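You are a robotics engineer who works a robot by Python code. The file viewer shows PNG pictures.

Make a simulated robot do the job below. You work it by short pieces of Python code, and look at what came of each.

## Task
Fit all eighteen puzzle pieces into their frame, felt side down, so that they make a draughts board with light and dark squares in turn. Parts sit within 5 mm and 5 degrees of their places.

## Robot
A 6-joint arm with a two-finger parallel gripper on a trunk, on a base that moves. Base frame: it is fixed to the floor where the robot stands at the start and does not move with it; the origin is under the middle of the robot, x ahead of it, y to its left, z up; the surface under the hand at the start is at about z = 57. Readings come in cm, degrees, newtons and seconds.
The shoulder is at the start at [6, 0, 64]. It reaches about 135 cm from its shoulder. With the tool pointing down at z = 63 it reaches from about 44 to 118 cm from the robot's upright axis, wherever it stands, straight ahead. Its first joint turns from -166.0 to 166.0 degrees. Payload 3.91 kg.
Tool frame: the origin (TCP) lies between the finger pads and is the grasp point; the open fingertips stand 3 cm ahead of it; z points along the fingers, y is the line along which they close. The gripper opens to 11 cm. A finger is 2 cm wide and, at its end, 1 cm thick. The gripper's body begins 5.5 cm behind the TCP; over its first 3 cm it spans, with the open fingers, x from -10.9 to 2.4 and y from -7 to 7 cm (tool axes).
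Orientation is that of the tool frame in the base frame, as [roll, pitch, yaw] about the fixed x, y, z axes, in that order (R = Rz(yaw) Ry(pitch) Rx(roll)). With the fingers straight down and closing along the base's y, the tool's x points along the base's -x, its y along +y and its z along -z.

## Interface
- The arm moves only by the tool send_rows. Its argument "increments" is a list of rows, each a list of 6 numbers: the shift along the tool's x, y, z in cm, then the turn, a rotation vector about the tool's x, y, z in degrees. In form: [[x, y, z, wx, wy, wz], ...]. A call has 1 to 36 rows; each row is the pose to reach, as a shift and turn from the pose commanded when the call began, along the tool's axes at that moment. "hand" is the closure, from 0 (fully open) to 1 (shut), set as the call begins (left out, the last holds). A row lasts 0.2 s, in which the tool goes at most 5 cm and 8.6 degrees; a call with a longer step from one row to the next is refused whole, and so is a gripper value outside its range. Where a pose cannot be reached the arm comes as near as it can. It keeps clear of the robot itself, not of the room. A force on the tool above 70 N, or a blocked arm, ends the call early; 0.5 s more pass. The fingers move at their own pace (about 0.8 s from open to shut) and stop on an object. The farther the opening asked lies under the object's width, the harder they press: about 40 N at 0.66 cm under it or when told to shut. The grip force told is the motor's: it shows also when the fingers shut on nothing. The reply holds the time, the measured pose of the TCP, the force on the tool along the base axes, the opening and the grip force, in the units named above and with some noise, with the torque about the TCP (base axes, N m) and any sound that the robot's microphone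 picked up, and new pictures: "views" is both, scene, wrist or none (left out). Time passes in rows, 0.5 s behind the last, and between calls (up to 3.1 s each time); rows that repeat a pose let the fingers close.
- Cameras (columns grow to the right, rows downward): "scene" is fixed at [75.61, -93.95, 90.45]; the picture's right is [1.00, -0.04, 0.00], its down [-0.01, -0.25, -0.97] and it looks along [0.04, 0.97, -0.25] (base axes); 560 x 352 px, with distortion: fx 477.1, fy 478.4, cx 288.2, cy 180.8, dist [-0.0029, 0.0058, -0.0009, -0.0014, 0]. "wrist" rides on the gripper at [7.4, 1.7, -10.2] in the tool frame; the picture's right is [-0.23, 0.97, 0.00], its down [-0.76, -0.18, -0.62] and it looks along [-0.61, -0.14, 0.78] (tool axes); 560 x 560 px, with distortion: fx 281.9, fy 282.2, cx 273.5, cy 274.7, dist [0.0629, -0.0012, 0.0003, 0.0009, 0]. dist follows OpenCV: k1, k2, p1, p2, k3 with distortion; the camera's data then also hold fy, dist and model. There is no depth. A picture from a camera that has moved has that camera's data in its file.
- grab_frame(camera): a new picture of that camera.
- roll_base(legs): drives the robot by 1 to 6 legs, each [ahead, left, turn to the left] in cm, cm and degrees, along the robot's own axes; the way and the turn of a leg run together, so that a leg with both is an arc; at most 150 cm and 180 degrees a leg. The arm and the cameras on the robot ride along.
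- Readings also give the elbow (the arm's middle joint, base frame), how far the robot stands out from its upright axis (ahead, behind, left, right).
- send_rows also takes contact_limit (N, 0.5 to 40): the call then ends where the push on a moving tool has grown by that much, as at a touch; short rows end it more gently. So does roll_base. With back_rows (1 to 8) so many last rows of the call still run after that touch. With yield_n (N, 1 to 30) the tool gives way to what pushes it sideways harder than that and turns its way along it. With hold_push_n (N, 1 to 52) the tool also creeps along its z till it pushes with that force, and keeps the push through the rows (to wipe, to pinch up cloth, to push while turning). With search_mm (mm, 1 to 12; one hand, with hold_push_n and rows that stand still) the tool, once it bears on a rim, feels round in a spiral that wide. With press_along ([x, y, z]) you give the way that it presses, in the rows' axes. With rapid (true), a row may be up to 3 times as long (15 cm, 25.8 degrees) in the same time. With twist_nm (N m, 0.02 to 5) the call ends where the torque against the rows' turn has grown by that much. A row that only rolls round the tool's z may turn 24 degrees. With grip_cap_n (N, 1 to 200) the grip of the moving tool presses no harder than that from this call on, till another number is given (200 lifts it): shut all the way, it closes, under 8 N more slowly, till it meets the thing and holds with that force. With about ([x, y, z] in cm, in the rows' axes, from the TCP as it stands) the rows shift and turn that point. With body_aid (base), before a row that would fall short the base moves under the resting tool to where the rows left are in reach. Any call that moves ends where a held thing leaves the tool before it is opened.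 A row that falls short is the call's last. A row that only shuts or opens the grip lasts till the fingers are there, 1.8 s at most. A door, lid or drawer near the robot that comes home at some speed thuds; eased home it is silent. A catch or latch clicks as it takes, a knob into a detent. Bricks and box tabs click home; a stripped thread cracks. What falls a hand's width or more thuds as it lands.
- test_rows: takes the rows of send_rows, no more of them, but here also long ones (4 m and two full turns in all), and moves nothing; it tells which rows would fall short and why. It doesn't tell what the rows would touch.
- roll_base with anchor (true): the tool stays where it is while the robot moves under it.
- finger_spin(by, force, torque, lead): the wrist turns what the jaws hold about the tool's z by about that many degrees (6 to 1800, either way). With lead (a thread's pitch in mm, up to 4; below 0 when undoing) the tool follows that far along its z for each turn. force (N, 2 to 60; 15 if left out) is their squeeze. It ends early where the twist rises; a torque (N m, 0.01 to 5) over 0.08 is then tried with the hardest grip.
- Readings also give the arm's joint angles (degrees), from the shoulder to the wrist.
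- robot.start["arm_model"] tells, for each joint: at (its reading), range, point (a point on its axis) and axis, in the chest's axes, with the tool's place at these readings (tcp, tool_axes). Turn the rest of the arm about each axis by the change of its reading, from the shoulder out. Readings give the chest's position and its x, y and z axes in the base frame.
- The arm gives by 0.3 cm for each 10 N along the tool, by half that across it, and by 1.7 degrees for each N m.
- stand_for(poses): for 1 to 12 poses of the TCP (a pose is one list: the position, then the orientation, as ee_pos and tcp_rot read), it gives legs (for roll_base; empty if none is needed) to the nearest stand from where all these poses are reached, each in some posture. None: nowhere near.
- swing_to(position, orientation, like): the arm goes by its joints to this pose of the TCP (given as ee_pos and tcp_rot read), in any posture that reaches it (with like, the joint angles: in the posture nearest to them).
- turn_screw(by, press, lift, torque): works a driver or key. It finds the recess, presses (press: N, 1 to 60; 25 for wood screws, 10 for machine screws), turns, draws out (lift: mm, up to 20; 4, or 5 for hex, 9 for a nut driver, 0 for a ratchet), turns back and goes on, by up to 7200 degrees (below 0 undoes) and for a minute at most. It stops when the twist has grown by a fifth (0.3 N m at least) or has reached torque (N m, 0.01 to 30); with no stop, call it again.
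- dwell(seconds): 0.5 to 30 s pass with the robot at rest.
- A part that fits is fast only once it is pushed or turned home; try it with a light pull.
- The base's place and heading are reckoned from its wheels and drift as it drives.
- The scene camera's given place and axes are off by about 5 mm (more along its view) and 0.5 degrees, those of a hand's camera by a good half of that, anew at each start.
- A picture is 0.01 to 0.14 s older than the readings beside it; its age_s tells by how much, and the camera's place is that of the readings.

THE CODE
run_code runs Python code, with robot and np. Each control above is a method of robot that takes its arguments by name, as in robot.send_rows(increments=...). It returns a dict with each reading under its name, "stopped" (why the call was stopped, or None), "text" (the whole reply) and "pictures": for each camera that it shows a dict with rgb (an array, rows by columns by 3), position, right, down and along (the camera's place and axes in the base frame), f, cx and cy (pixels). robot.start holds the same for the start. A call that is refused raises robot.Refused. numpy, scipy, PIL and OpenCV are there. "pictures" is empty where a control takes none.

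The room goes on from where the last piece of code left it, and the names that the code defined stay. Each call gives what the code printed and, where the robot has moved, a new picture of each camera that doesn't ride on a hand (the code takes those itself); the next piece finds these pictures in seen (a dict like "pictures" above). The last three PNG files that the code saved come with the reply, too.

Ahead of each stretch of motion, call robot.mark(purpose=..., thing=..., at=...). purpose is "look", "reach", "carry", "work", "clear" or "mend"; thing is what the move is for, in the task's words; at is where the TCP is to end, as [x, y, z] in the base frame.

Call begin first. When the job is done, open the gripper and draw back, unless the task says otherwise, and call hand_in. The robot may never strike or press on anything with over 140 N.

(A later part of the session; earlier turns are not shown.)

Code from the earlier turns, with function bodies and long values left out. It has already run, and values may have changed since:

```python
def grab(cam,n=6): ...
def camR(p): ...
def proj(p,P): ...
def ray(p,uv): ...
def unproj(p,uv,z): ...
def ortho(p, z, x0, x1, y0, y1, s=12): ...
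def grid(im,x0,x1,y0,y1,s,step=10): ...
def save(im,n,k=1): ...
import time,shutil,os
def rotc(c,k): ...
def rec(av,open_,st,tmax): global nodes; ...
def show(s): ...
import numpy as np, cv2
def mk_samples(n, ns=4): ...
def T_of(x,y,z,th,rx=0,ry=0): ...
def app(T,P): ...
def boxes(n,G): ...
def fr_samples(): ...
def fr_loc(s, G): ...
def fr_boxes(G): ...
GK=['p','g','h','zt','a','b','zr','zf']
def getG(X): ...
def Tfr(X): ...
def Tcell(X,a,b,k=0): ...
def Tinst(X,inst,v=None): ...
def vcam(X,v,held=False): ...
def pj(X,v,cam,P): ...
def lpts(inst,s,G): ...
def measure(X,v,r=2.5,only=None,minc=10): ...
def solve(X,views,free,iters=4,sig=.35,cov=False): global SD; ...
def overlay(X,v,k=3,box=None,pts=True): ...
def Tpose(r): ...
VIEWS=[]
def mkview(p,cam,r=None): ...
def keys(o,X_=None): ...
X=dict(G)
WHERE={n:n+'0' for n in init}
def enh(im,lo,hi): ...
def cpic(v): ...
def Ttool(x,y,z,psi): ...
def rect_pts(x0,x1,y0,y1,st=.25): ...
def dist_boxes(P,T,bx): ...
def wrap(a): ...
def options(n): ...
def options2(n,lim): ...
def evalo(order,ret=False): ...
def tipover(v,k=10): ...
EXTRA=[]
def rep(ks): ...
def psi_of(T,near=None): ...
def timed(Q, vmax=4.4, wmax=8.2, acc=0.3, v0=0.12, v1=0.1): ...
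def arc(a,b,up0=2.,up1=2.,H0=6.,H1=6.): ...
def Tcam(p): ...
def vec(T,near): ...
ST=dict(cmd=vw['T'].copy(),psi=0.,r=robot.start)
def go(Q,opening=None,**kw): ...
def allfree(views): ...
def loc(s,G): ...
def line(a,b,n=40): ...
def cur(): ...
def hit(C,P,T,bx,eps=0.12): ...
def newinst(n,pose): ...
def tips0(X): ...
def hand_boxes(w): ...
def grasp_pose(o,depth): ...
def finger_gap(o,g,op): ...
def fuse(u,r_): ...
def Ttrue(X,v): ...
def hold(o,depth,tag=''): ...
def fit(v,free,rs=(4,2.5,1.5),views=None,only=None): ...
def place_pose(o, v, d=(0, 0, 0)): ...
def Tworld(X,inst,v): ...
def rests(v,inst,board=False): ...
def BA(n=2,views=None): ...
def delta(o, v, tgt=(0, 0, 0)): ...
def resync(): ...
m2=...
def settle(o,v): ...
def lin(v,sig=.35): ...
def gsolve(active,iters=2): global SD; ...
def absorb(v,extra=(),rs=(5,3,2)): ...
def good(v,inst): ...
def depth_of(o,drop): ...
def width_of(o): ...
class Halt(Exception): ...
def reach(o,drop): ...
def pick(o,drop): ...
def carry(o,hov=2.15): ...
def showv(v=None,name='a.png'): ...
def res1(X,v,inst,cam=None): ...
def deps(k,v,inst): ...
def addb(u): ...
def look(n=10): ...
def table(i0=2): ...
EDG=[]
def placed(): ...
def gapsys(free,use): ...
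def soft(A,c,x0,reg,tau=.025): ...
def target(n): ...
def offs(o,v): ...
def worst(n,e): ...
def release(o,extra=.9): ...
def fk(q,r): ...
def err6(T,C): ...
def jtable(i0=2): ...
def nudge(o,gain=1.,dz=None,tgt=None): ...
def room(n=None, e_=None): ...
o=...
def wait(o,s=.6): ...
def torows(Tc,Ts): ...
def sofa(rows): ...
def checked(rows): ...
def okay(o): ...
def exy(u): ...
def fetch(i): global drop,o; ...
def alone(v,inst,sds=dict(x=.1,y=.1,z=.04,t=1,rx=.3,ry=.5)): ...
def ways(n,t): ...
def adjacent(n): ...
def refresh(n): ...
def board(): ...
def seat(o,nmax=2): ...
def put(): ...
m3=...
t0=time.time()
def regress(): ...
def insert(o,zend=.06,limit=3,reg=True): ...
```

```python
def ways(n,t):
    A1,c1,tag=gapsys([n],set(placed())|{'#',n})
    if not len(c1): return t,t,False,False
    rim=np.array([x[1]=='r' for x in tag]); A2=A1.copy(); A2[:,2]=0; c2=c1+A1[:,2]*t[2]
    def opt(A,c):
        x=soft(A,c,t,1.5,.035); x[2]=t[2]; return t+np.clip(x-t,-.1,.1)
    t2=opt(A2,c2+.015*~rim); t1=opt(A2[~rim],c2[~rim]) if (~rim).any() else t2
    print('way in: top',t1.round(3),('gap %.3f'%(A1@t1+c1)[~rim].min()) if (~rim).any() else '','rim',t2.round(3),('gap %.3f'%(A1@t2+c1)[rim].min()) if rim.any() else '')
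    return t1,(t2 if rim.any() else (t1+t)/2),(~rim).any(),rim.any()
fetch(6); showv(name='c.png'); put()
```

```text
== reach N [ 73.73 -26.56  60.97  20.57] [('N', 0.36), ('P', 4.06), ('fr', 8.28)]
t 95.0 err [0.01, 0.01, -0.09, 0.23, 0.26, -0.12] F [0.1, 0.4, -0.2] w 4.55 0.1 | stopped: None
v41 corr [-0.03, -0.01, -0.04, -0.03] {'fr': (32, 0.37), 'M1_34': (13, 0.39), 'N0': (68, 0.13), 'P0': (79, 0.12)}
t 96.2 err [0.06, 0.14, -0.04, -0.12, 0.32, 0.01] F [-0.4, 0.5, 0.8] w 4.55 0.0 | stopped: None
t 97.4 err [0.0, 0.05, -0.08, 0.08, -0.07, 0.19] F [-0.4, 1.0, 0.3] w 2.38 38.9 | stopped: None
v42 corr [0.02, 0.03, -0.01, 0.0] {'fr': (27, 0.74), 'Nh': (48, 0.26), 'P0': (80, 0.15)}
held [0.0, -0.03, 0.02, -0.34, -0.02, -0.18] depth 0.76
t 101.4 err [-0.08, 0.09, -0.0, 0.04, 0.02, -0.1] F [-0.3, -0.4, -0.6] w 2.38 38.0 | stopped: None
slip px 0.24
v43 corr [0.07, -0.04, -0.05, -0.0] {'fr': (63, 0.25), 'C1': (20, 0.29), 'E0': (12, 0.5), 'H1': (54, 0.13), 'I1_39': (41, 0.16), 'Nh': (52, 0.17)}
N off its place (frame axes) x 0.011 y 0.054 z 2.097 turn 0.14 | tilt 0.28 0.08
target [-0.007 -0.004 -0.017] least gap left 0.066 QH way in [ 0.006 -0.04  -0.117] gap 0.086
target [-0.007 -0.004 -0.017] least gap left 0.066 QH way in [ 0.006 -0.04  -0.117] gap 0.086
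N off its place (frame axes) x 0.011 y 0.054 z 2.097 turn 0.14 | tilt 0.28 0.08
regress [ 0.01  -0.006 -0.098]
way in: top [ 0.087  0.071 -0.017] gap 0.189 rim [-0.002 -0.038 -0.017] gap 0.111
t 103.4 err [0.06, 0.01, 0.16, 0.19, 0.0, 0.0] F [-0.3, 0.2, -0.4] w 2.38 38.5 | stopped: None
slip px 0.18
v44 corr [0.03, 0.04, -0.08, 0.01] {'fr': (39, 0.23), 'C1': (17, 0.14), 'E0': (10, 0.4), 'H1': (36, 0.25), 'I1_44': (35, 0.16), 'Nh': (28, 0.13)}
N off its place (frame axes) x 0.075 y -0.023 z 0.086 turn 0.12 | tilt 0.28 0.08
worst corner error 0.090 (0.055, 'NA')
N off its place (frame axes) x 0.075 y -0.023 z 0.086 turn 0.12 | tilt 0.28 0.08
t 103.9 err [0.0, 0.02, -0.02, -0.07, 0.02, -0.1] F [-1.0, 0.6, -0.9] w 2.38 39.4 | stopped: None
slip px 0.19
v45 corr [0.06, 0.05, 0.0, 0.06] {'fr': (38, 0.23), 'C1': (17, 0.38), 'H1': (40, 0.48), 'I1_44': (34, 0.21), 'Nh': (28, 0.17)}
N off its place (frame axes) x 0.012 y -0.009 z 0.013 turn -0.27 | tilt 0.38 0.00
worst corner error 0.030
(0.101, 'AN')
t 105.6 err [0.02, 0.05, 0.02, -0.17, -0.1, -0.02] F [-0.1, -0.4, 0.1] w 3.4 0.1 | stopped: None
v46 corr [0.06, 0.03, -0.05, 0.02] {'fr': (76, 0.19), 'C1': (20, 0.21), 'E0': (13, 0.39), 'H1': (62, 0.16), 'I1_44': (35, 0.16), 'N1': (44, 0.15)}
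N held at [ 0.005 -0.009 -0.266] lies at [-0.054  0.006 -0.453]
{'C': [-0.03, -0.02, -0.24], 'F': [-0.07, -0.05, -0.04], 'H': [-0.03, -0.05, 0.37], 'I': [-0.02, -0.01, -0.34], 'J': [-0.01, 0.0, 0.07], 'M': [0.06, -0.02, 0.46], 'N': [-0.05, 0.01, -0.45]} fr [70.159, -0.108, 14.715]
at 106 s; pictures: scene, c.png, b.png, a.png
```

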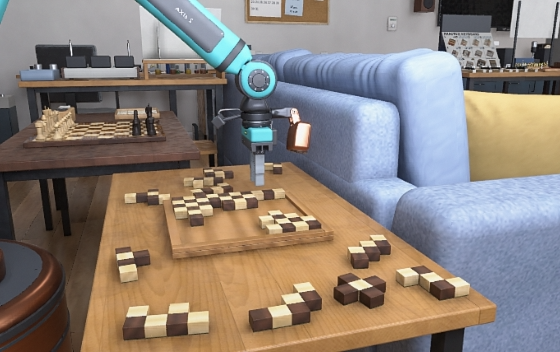

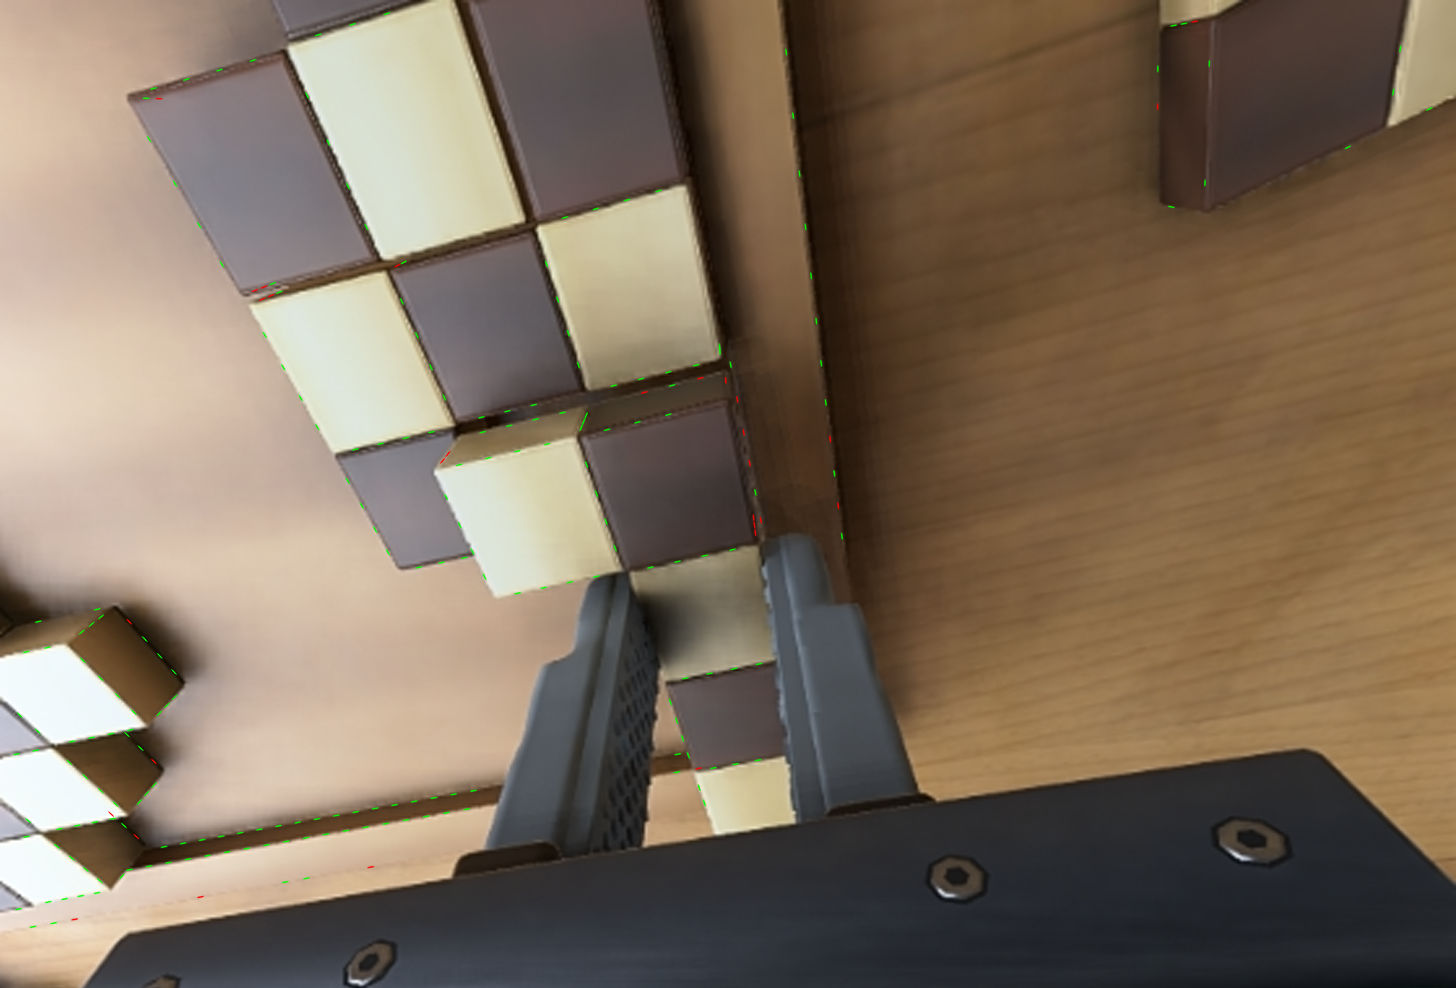

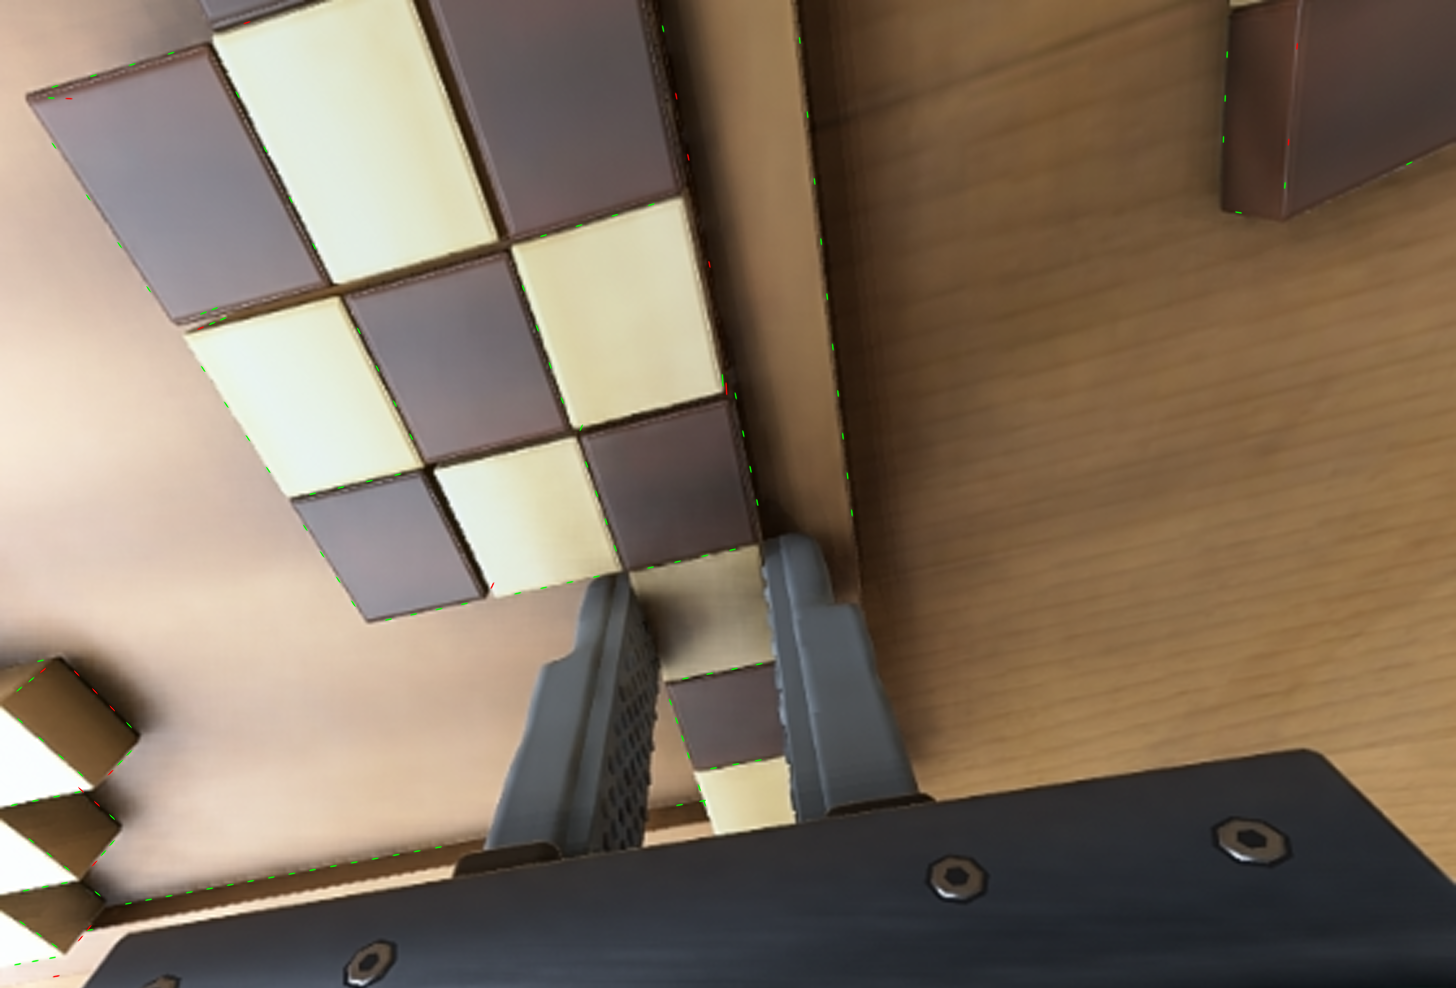

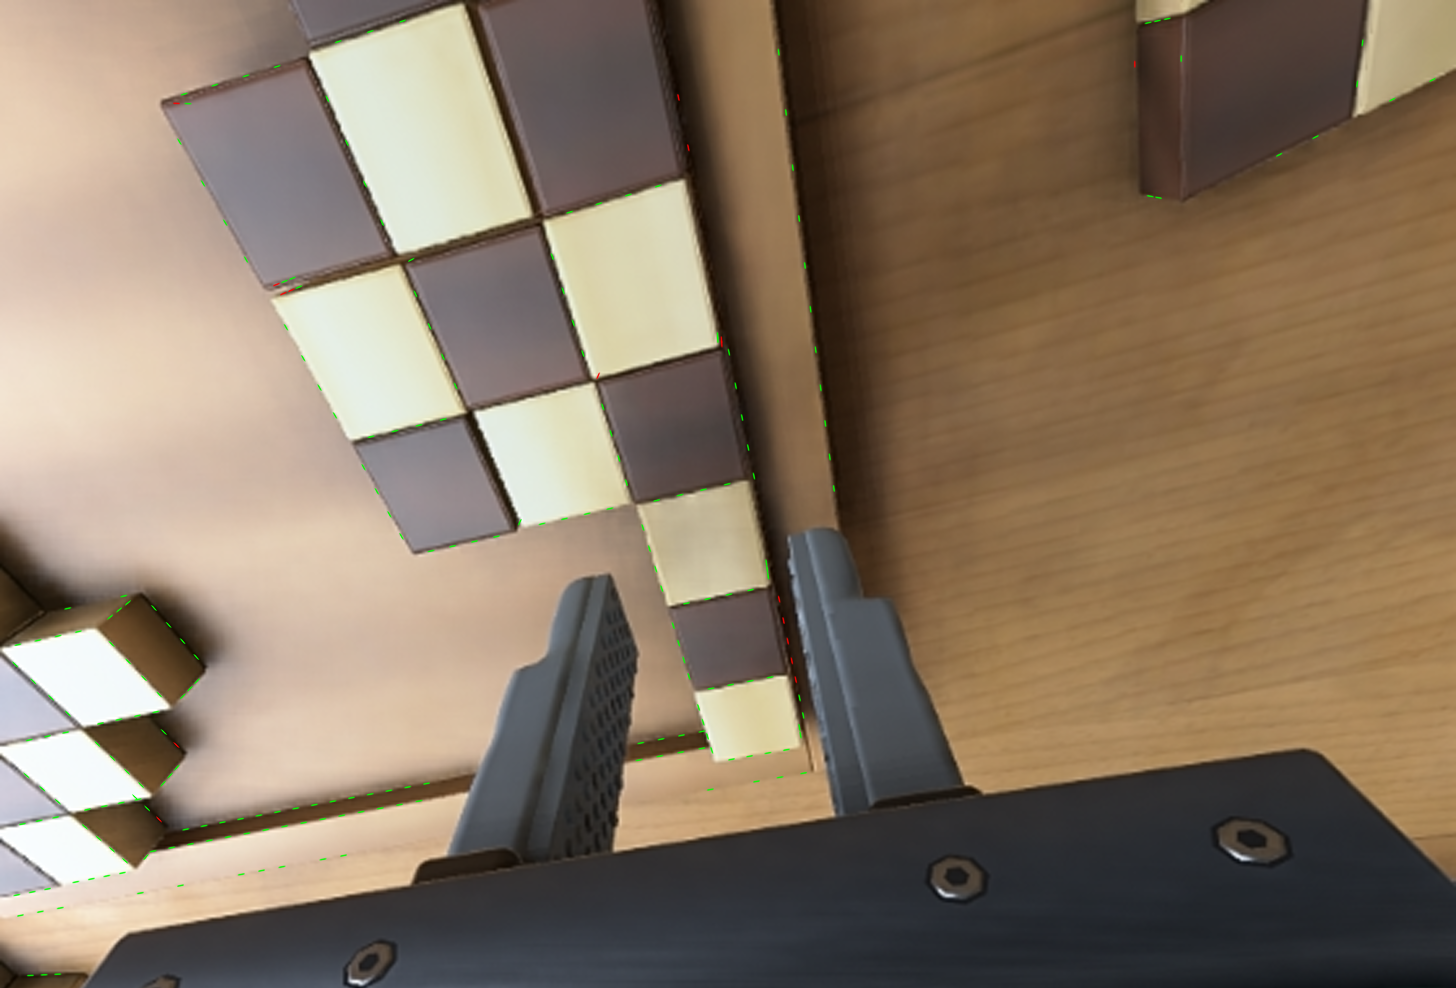

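```python
def put():
    try:
        seat(o); release(o)
    finally: showv(); board()
fetch(7); showv(name='c.png'); put()
```

```text
== reach D [57.56 29.14 60.96  5.12] [('D', 1.0), ('B', 1.58), ('E', 3.94)]
t 107.8 err [-0.17, -0.09, -0.01, 0.28, 0.18, 0.22] F [0.0, -0.1, 0.6] w 7.1 0.1 | stopped: None
v47 corr [-0.03, 0.02, -0.08, 0.0] {'fr': (24, 0.28), 'B0': (53, 0.16), 'C1': (9, 0.41), 'D0': (80, 0.26), 'E0': (73, 0.19), 'G0': (9, 0.26)}
t 109.1 err [-0.07, 0.07, 0.08, 0.03, 0.18, 0.22] F [0.0, 0.1, 0.1] w 7.1 0.0 | stopped: None
t 109.6 err [-0.02, 0.04, 0.08, 0.03, 0.08, 0.21] F [-1.0, -0.1, 1.2] w 5.01 25.3 | stopped: None
v48 corr [-0.01, -0.0, -0.03, 0.05] {'fr': (13, 0.28), 'B0': (58, 0.14), 'Dh': (57, 0.21), 'E0': (62, 0.18)}
held [0.04, -0.01, 0.16, -0.03, 0.0, -0.19] depth 0.62
t 113.5 err [0.06, -0.01, -0.08, 0.22, -0.12, 0.07] F [-0.3, 0.5, -0.9] w 5.01 39.2 | stopped: None
slip px 0.22
v49 corr [-0.03, 0.0, 0.07, -0.01] {'fr': (28, 0.1), 'Dh': (53, 0.16), 'H1': (35, 0.14), 'J1': (24, 0.18)}
D off its place (frame axes) x 0.017 y -0.002 z 2.163 turn 0.22 | tilt 0.15 0.10
target [-0.003 -0.005 -0.013] least gap left 0.064 QH way in [ 0.024 -0.105  0.087] gap 0.088
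target [-0.003 -0.005 -0.013] least gap left 0.064 QH way in [ 0.024 -0.105  0.087] gap 0.088
D off its place (frame axes) x 0.017 y -0.002 z 2.163 turn 0.22 | tilt 0.15 0.10
regress [ 0.021 -0.007 -0.049]
way in: top [-0.102 -0.102 -0.013] gap 0.204 rim [ 0.018 -0.091 -0.013] gap 0.127
t 115.9 err [0.01, 0.0, 0.04, -0.05, -0.12, 0.07] F [-0.3, -0.4, 0.8] w 5.01 39.5 | stopped: None
slip px 0.18
v50 corr [-0.06, 0.01, -0.04, -0.01] {'fr': (22, 0.14), 'Dh': (49, 0.11), 'H1': (13, 0.13), 'J1_50': (18, 0.26)}
D off its place (frame axes) x -0.044 y 0.034 z -0.007 turn -0.29 | tilt 0.14 0.05
worst corner error 0.065 (0.125, 'KD')
t 117.6 err [-0.02, 0.17, 0.03, -0.05, -0.02, 0.1] F [-0.6, 0.0, 0.0] w 6.03 0.1 | stopped: None
v51 corr [-0.1, -0.04, -0.05, 0.04] {'fr': (29, 0.15), 'D1': (61, 0.13), 'H1': (40, 0.12), 'J1_50': (48, 0.18)}
D held at [-0.043  0.031 -0.285] lies at [-0.035 -0.025 -0.262]
{'C': [-0.03, -0.02, -0.24], 'D': [-0.03, -0.03, -0.26], 'F': [-0.07, -0.05, -0.04], 'H': [-0.04, -0.04, 0.34], 'I': [-0.02, -0.01, -0.35], 'J': [0.02, 0.01, -0.01], 'M': [0.06, -0.02, 0.46], 'N': [-0.05, 0.01, -0.45]} fr [70.164, -0.107, 14.725]
at 118 s; pictures: scene, c.png, a.png
```

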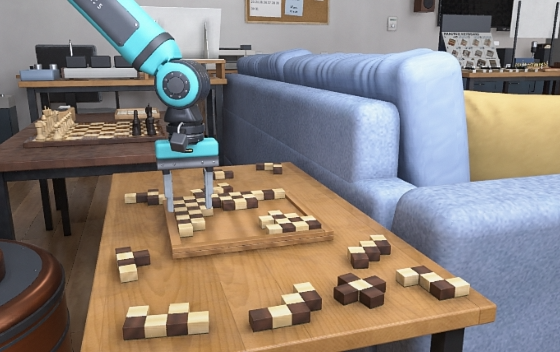

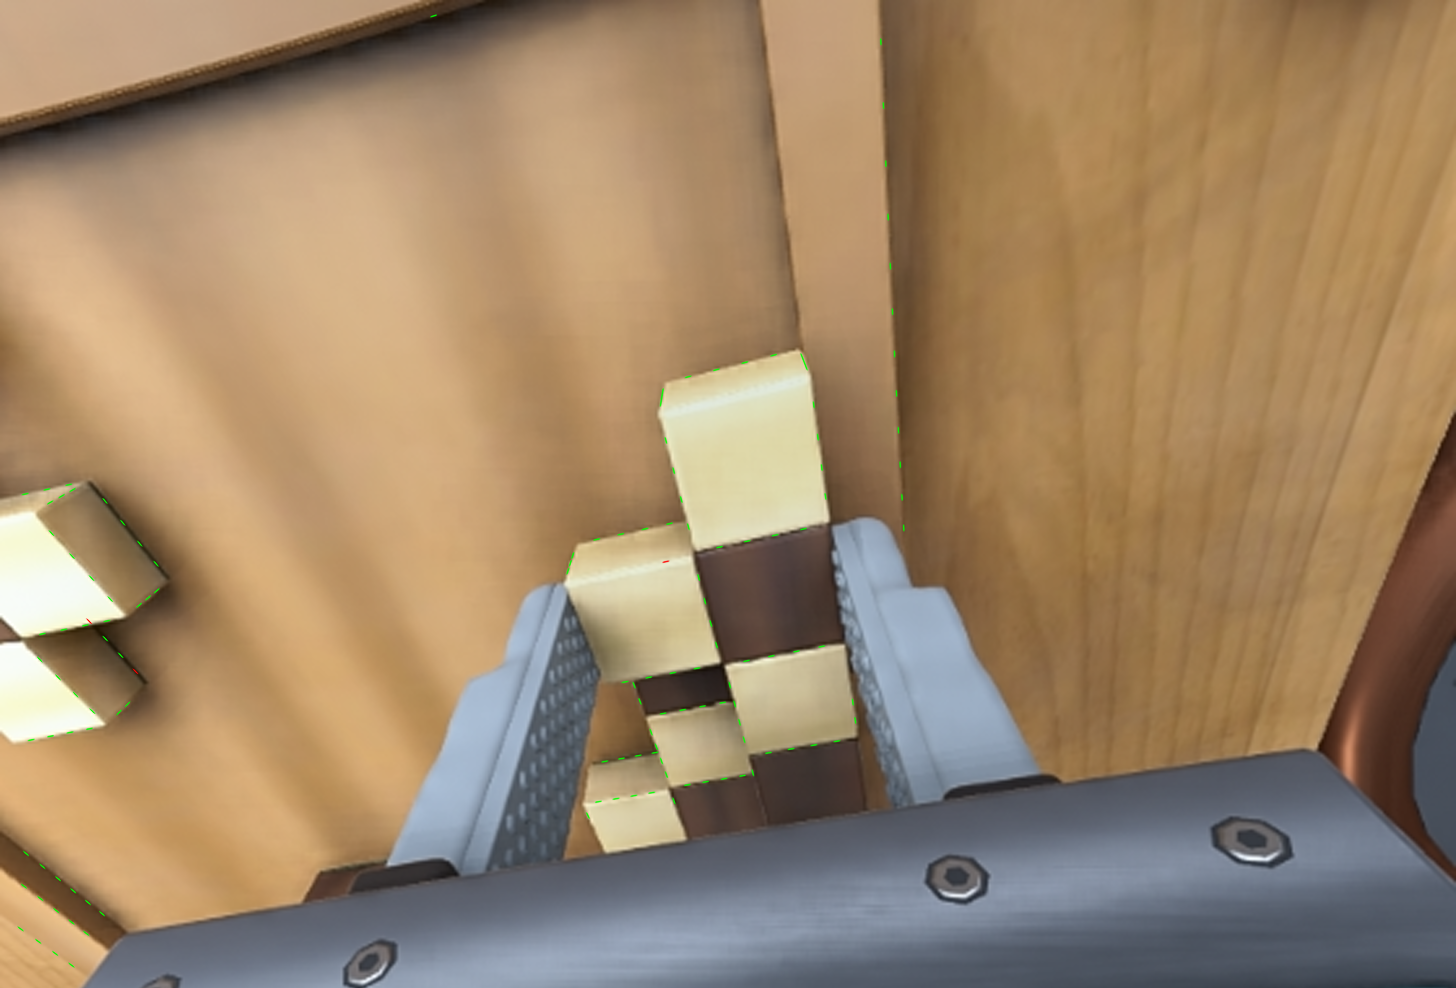

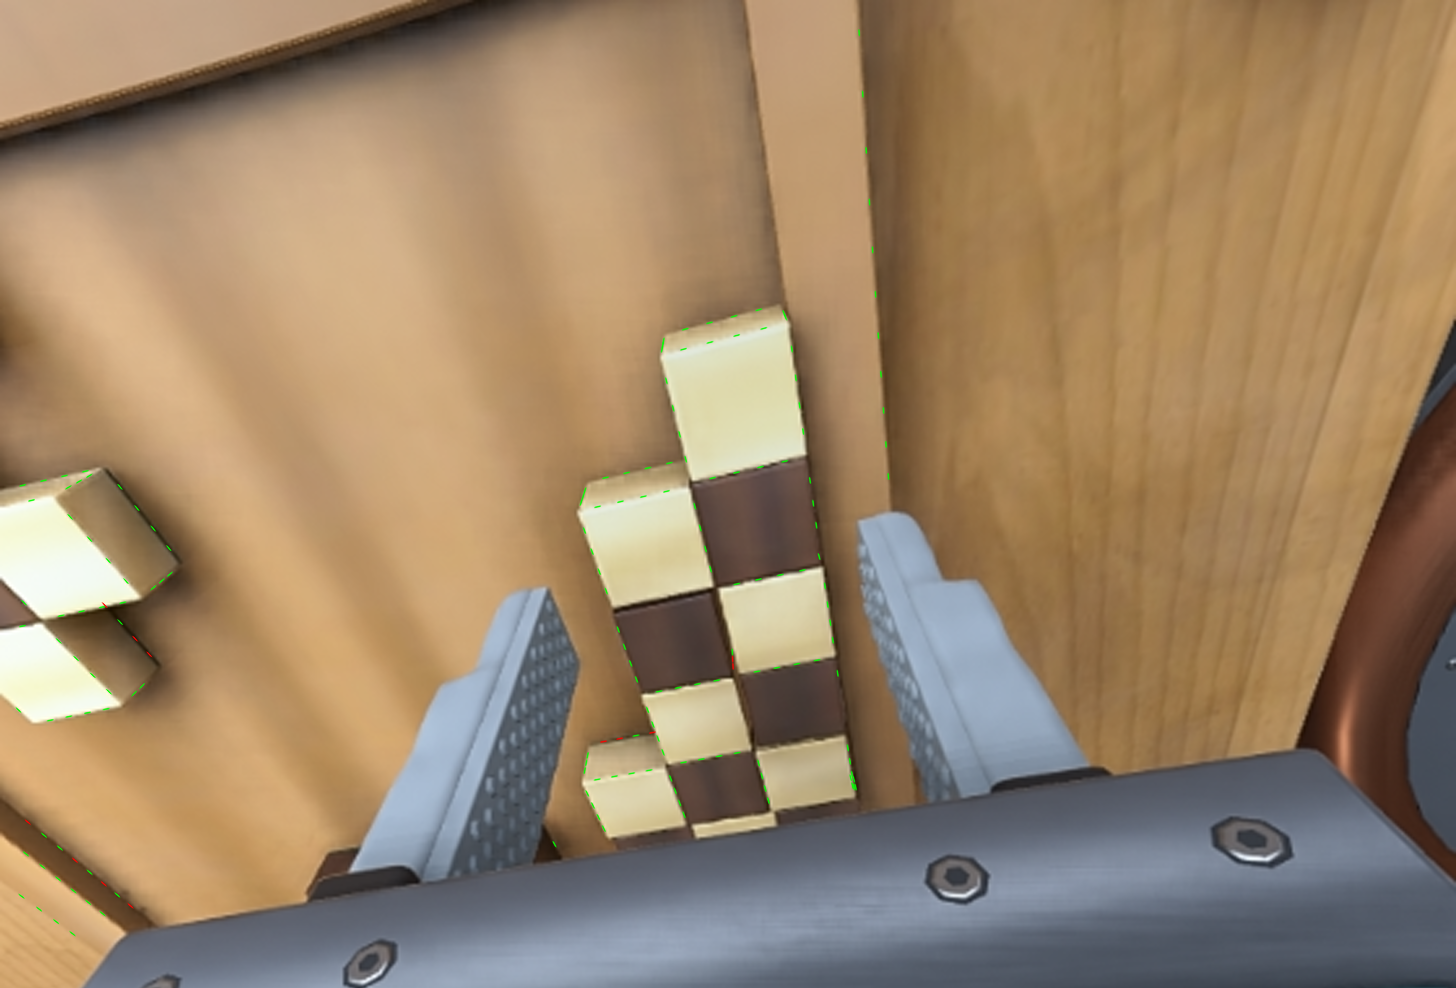

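```python
fetch(8); showv(name='c.png'); put()
```

```text
== reach G [ 47.94  19.37  60.7  102.  ] [('G', 0.36), ('E', 5.46), ('fr', 8.55)]
t 120.3 err [0.13, 0.13, -0.13, 0.2, 0.12, -0.08] F [-0.3, 0.1, 0.1] w 4.52 0.1 | stopped: None
v52 corr [-0.04, -0.08, 0.02, -0.03] {'fr': (12, 0.46), 'E0': (73, 0.21), 'G0': (76, 0.14)}
t 121.7 err [-0.1, 0.15, 0.13, -0.04, -0.1, -0.02] F [0.3, -0.2, -0.5] w 4.52 0.1 | stopped: None
t 122.3 err [0.0, 0.18, -0.06, -0.04, -0.12, 0.08] F [-0.1, -0.3, 0.0] w 2.41 24.1 | stopped: None
v53 corr [0.02, 0.01, 0.02, 0.01] {'E0': (46, 0.32), 'Gh': (73, 0.2)}
held [0.18, 0.0, 0.06, -0.27, 0.03, -0.01] depth 0.99
t 125.8 err [-0.07, -0.0, -0.07, -0.05, 0.05, 0.22] F [-0.1, 0.5, -0.7] w 2.42 39.3 | stopped: None
slip px 0.31
v54 corr [-0.01, 0.01, 0.11, -0.02] {'fr': (41, 0.19), 'C1': (32, 0.14), 'D1': (23, 0.29), 'Gh': (77, 0.24), 'H1': (15, 0.47), 'I1_44': (37, 0.17), 'J1_50': (29, 0.21), 'M1_34': (35, 0.36), 'N1': (21, 0.12)}
G off its place (frame axes) x -0.108 y 0.041 z 2.231 turn -0.02 | tilt -0.10 -0.22
target [ 0.002 -0.014  0.106] least gap left 0.067 GC way in [ 0.067 -0.114  0.206] gap 0.007
target [ 0.002 -0.014  0.106] least gap left 0.067 GC way in [ 0.067 -0.114  0.206] gap 0.007
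G off its place (frame axes) x -0.108 y 0.041 z 2.231 turn -0.02 | tilt -0.10 -0.22
regress [-0.041 -0.016 -0.013]
way in: top [ 0.016 -0.109  0.106] gap 0.053 rim [ 0.016 -0.098  0.106] 
t 127.6 err [-0.02, 0.11, 0.09, -0.18, 0.05, 0.22] F [0.8, -0.1, 2.5] w 2.42 39.0 | stopped: None
slip px 0.31
v55 corr [0.04, -0.03, -0.03, 0.01] {'fr': (24, 0.2), 'C1_55': (25, 0.17), 'D1': (14, 0.15), 'Gh': (43, 0.2), 'H1': (13, 0.43), 'I1_44': (34, 0.18), 'J1_55': (13, 0.27), 'M1_34': (20, 0.36)}
G off its place (frame axes) x 0.106 y 0.026 z 0.031 turn 0.05 | tilt -0.10 -0.28
worst corner error 0.109 (0.045, 'GE')
G off its place (frame axes) x 0.106 y 0.026 z 0.031 turn 0.05 | tilt -0.10 -0.28
t 128.2 err [0.02, 0.06, 0.06, -0.23, 0.05, 0.22] F [0.5, 0.3, -0.3] w 2.42 39.0 | stopped: None
slip px 0.31
v56 corr [-0.03, -0.02, -0.03, 0.0] {'fr': (28, 0.18), 'C1_55': (27, 0.19), 'D1': (15, 0.14), 'Gh': (41, 0.2), 'H1': (13, 0.48), 'I1_44': (32, 0.16), 'J1_55': (15, 0.21), 'M1_34': (21, 0.39)}
G off its place (frame axes) x -0.029 y -0.001 z 0.013 turn 0.04 | tilt -0.14 -0.21
worst corner error 0.036
(0.097, 'GO')
t 130.0 err [-0.13, 0.06, 0.11, -0.23, 0.05, 0.22] F [-0.1, -0.2, -0.2] w 3.39 0.3 | stopped: None
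v57 corr [0.04, 0.03, -0.13, -0.03] {'fr': (49, 0.15), 'C1_55': (33, 0.14), 'D1': (24, 0.18), 'G1': (49, 0.12), 'H1': (16, 0.24), 'I1_44': (24, 0.17), 'J1_55': (15, 0.22), 'M1_34': (40, 0.28), 'N1': (31, 0.1)}
G held at [-0.025 -0.003  0.041] lies at [-0.042 -0.01   0.067]
{'C': [0.02, -0.02, 0.21], 'D': [-0.03, -0.01, -0.25], 'F': [-0.08, -0.05, -0.1], 'G': [-0.04, -0.01, 0.07], 'H': [-0.03, -0.04, 0.31], 'I': [-0.01, -0.0, -0.29], 'J': [0.04, 0.01, -0.19], 'M': [0.05, -0.02, 0.45], 'N': [-0.05, 0.02, -0.54]} fr [70.163, -0.108, 14.722]
at 130 s; pictures: scene, c.png, a.png
```

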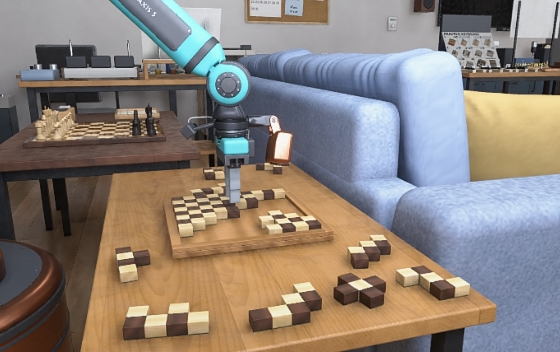

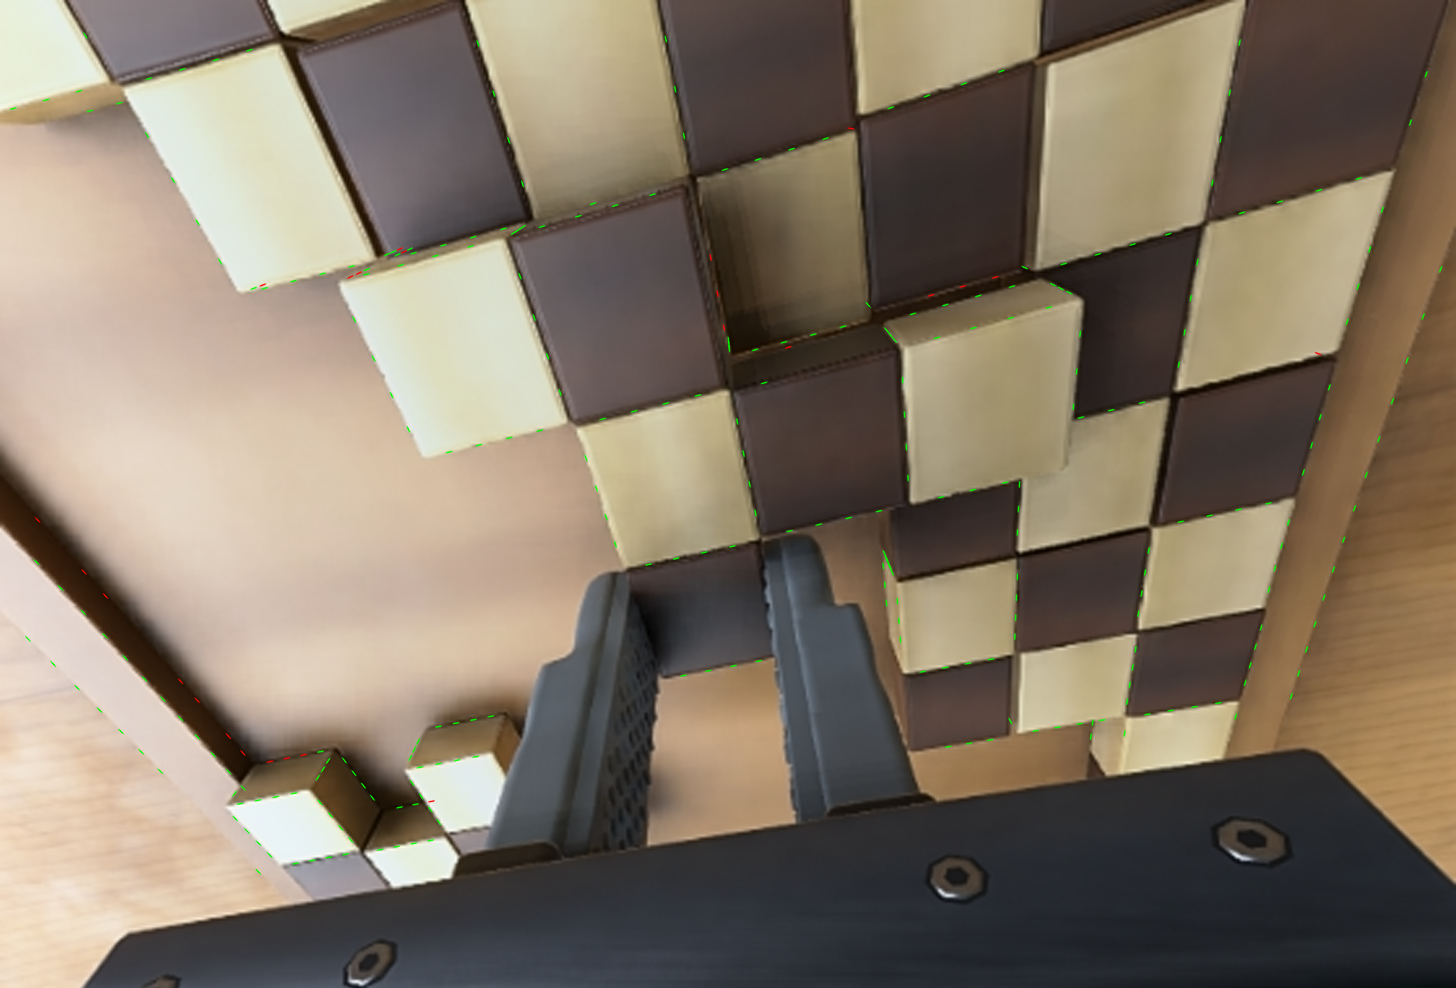

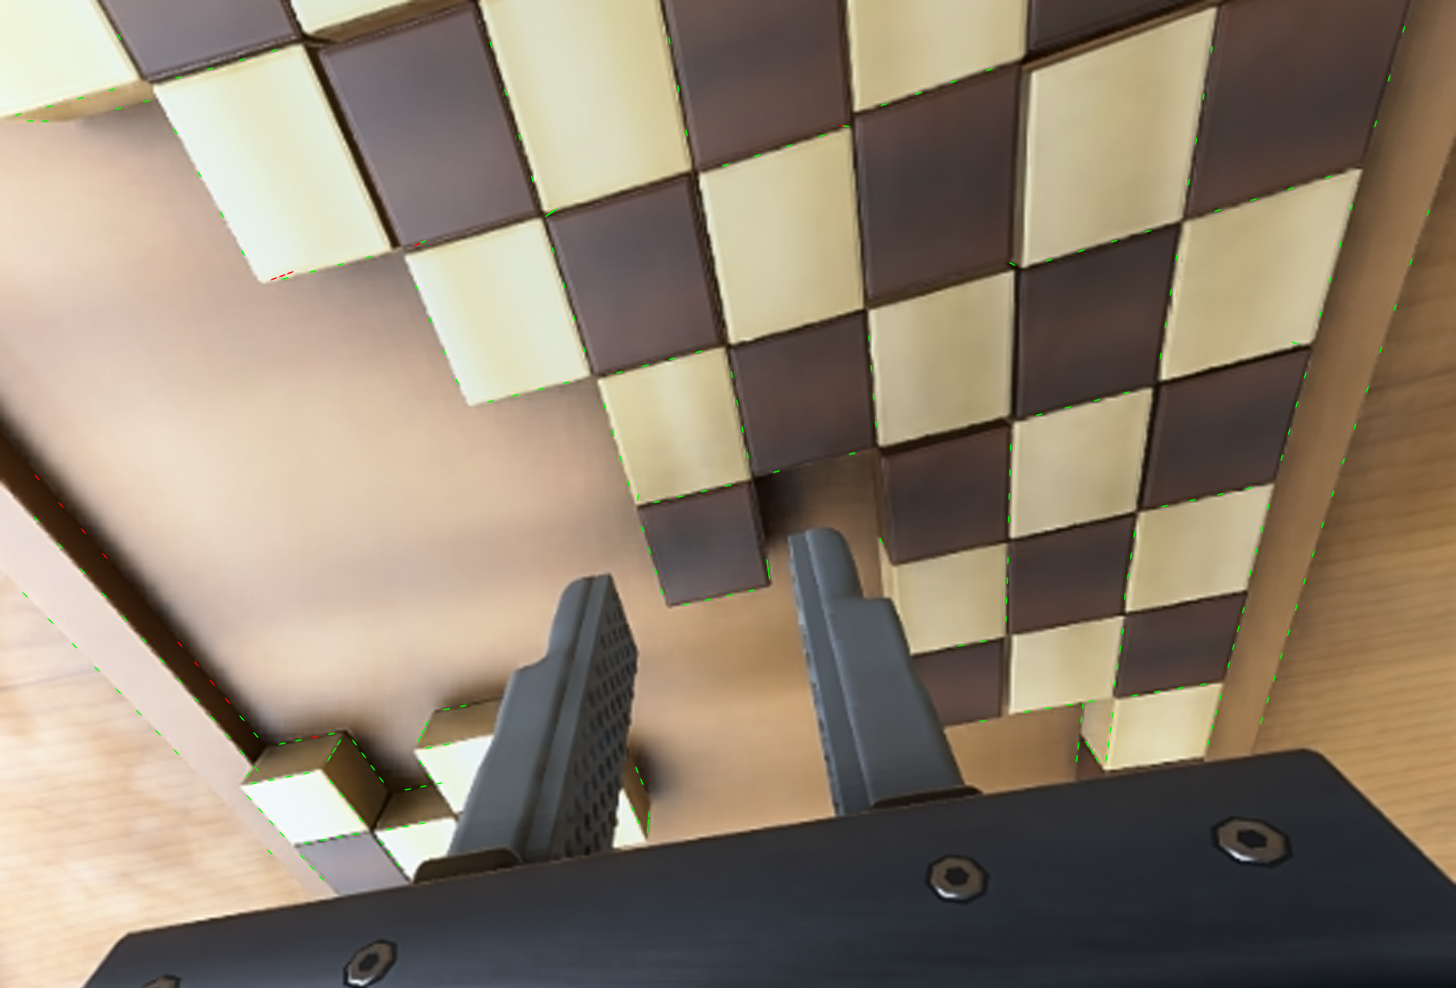

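```python
a,b_=VIEWS[9],VIEWS[10]
save(np.vstack([a['p']['rgb'][260:400,0:200],b_['p']['rgb'][260:400,0:200]]),'a.png',5)
c=cpic(a); print(c['position'].round(1))
for uv in ((129,298),(90,303),(20,312),(100,340)):
    print(uv,[unproj(c,[uv],z)[0,:2].round(0).tolist() for z in (66,57,30,0)])
```

```text
[ 60.7 -22.8  73.1]
(129, 298) [[57.0, -30.0], [51.0, -39.0], [36.0, -66.0], [18.0, -96.0]]
(90, 303) [[55.0, -30.0], [48.0, -40.0], [28.0, -68.0], [5.0, -100.0]]
(20, 312) [[53.0, -31.0], [43.0, -41.0], [13.0, -72.0], [-19.0, -107.0]]
(100, 340) [[55.0, -32.0], [48.0, -44.0], [27.0, -80.0], [3.0, -120.0]]
at 130 s; pictures: a.png
```

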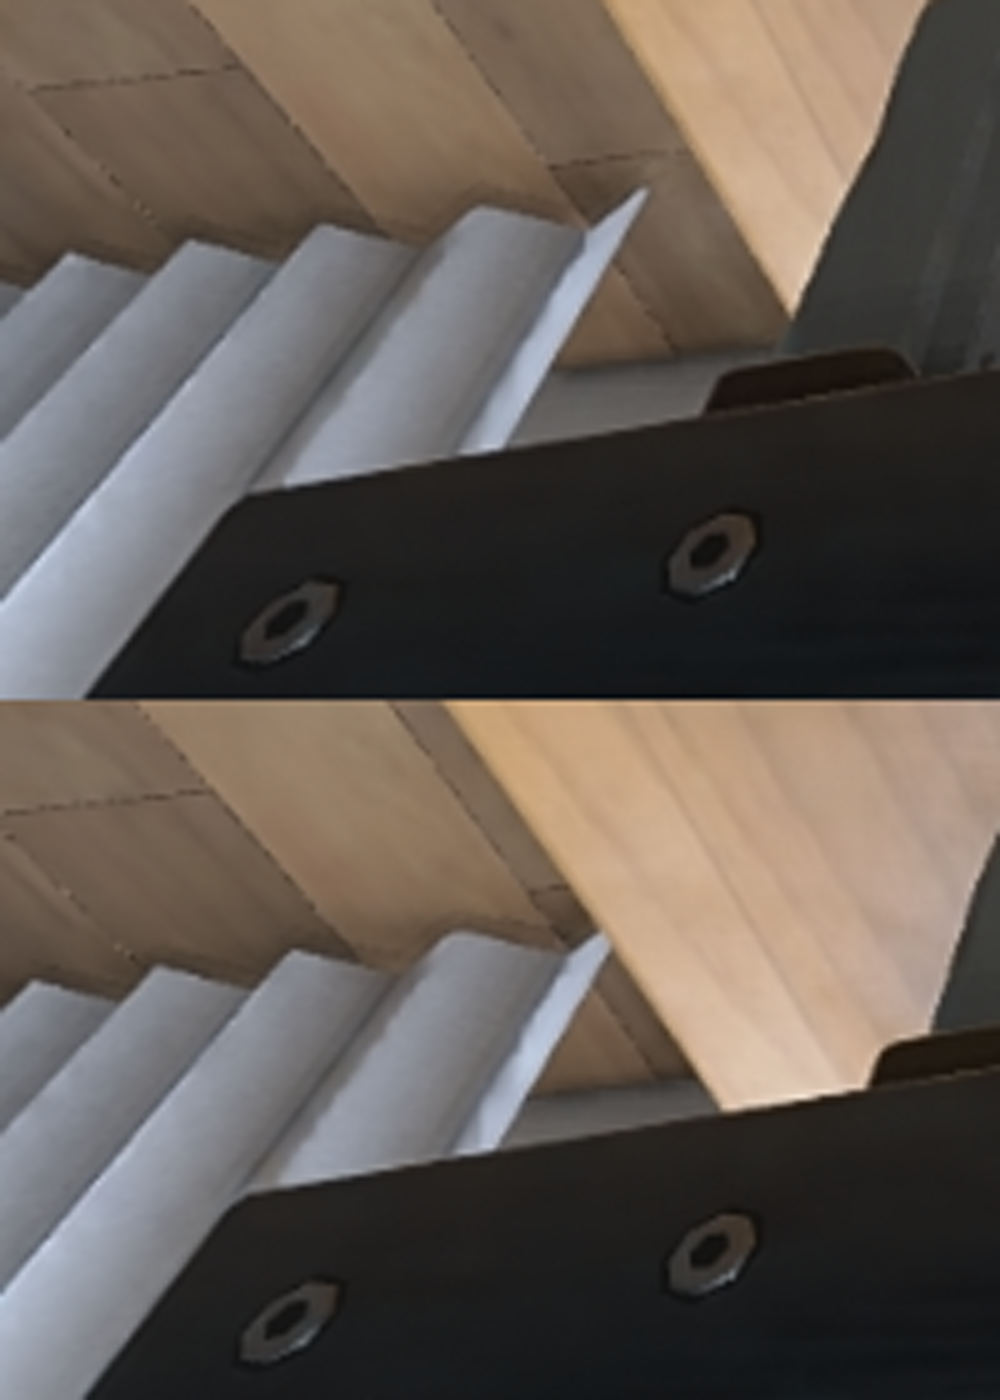

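```python
fetch(9); showv(name='c.png'); put()
```

```text
== reach O [ 58.88 -37.84  60.7   96.41] [('O', 0.36), ('P', 10.91), ('L', 10.98)]
t 133.9 err [-0.11, 0.22, -0.08, -0.01, 0.07, 0.31] F [0.2, -0.1, 0.7] w 4.48 0.1 | stopped: None
v58 corr [0.0, -0.01, 0.05, -0.0] {'O0': (97, 0.13)}
t 135.3 err [0.01, 0.05, -0.29, 0.08, 0.07, 0.31] F [0.3, 0.0, -0.2] w 4.48 0.0 | stopped: None
t 136.0 err [0.04, 0.02, -0.07, 0.08, 0.0, -0.0] F [0.5, 0.8, 1.0] w 2.41 25.1 | stopped: None
v59 corr [0.0, 0.0, 0.0, -0.0] {'Oh': (92, 0.13)}
held [-0.04, -0.01, -0.09, 0.21, -0.11, 0.02] depth 1.14
t 142.3 err [-0.23, 0.12, -0.02, 0.16, 0.17, 0.15] F [0.4, 0.0, 0.6] w 2.39 38.6 | stopped: None
slip px 0.56
v60 corr [0.07, -0.02, 0.09, -0.07] {'fr': (72, 0.23), 'C1_55': (11, 0.31), 'D1': (34, 0.18), 'G1': (36, 0.17), 'H1': (20, 0.22), 'I1_44': (24, 0.3), 'J1_55': (10, 0.16), 'N1': (15, 0.14), 'Oh': (79, 0.31)}
O off its place (frame axes) x -0.122 y 0.154 z 2.279 turn 0.07 | tilt -0.02 -0.13
target [-0.025 -0.013 -0.05 ] least gap left 0.067 QH way in [ 0.075 -0.056 -0.15 ] gap 0.070
target [-0.025 -0.013 -0.05 ] least gap left 0.067 QH way in [ 0.075 -0.056 -0.15 ] gap 0.070
O off its place (frame axes) x -0.122 y 0.154 z 2.279 turn 0.07 | tilt -0.02 -0.13
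regress [-0.056  0.018  0.013]
way in: top [ 0.066 -0.031 -0.05 ] gap 0.091 rim [ 0.055 -0.031 -0.05 ] 
t 143.7 err [0.07, 0.08, 1.59, 0.28, 0.17, 0.15] F [-0.4, 0.2, -0.6] w 2.39 39.0 | stopped: stopped in row 5: the force on the tool changed by as much as was asked; the commanded pose now lies on the row's line, as far along as the tool got
slip px 0.32
v61 corr [0.02, -0.03, 0.02, -0.02] {'fr': (68, 0.22), 'C1_61': (9, 0.3), 'D1': (31, 0.2), 'G1_61': (39, 0.15), 'H1': (18, 0.1), 'I1_61': (22, 0.34), 'N1': (12, 0.17), 'Oh': (77, 0.2)}
O off its place (frame axes) x 0.156 y -0.117 z 1.640 turn 0.09 | tilt -0.05 -0.07
worst corner error 0.189 (0.032, 'OE')
{'C': [0.03, -0.01, 0.33], 'D': [-0.02, -0.01, -0.24], 'F': [-0.08, -0.05, -0.09], 'G': [-0.01, -0.05, 0.03], 'H': [-0.03, -0.04, 0.34], 'I': [-0.01, 0.01, -0.25], 'J': [0.04, 0.01, -0.18], 'M': [0.06, -0.02, 0.45], 'N': [-0.05, 0.02, -0.53]} fr [70.159, -0.105, 14.722]
Traceback (most recent call last):
  File "code49", line 2, in <module>
    fetch(9); showv(name='c.png'); put()
                                   ~~~^^
  File "code46", line 4, in put
    seat(o); release(o)
    ~~~~^^^
  File "code42", line 41, in seat
    if z>.3: raise Halt('not down')
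             ^^^^^^^^^^^^^^^^^^^^^^
Halt: not down
at 144 s; pictures: scene, c.png, a.png
```

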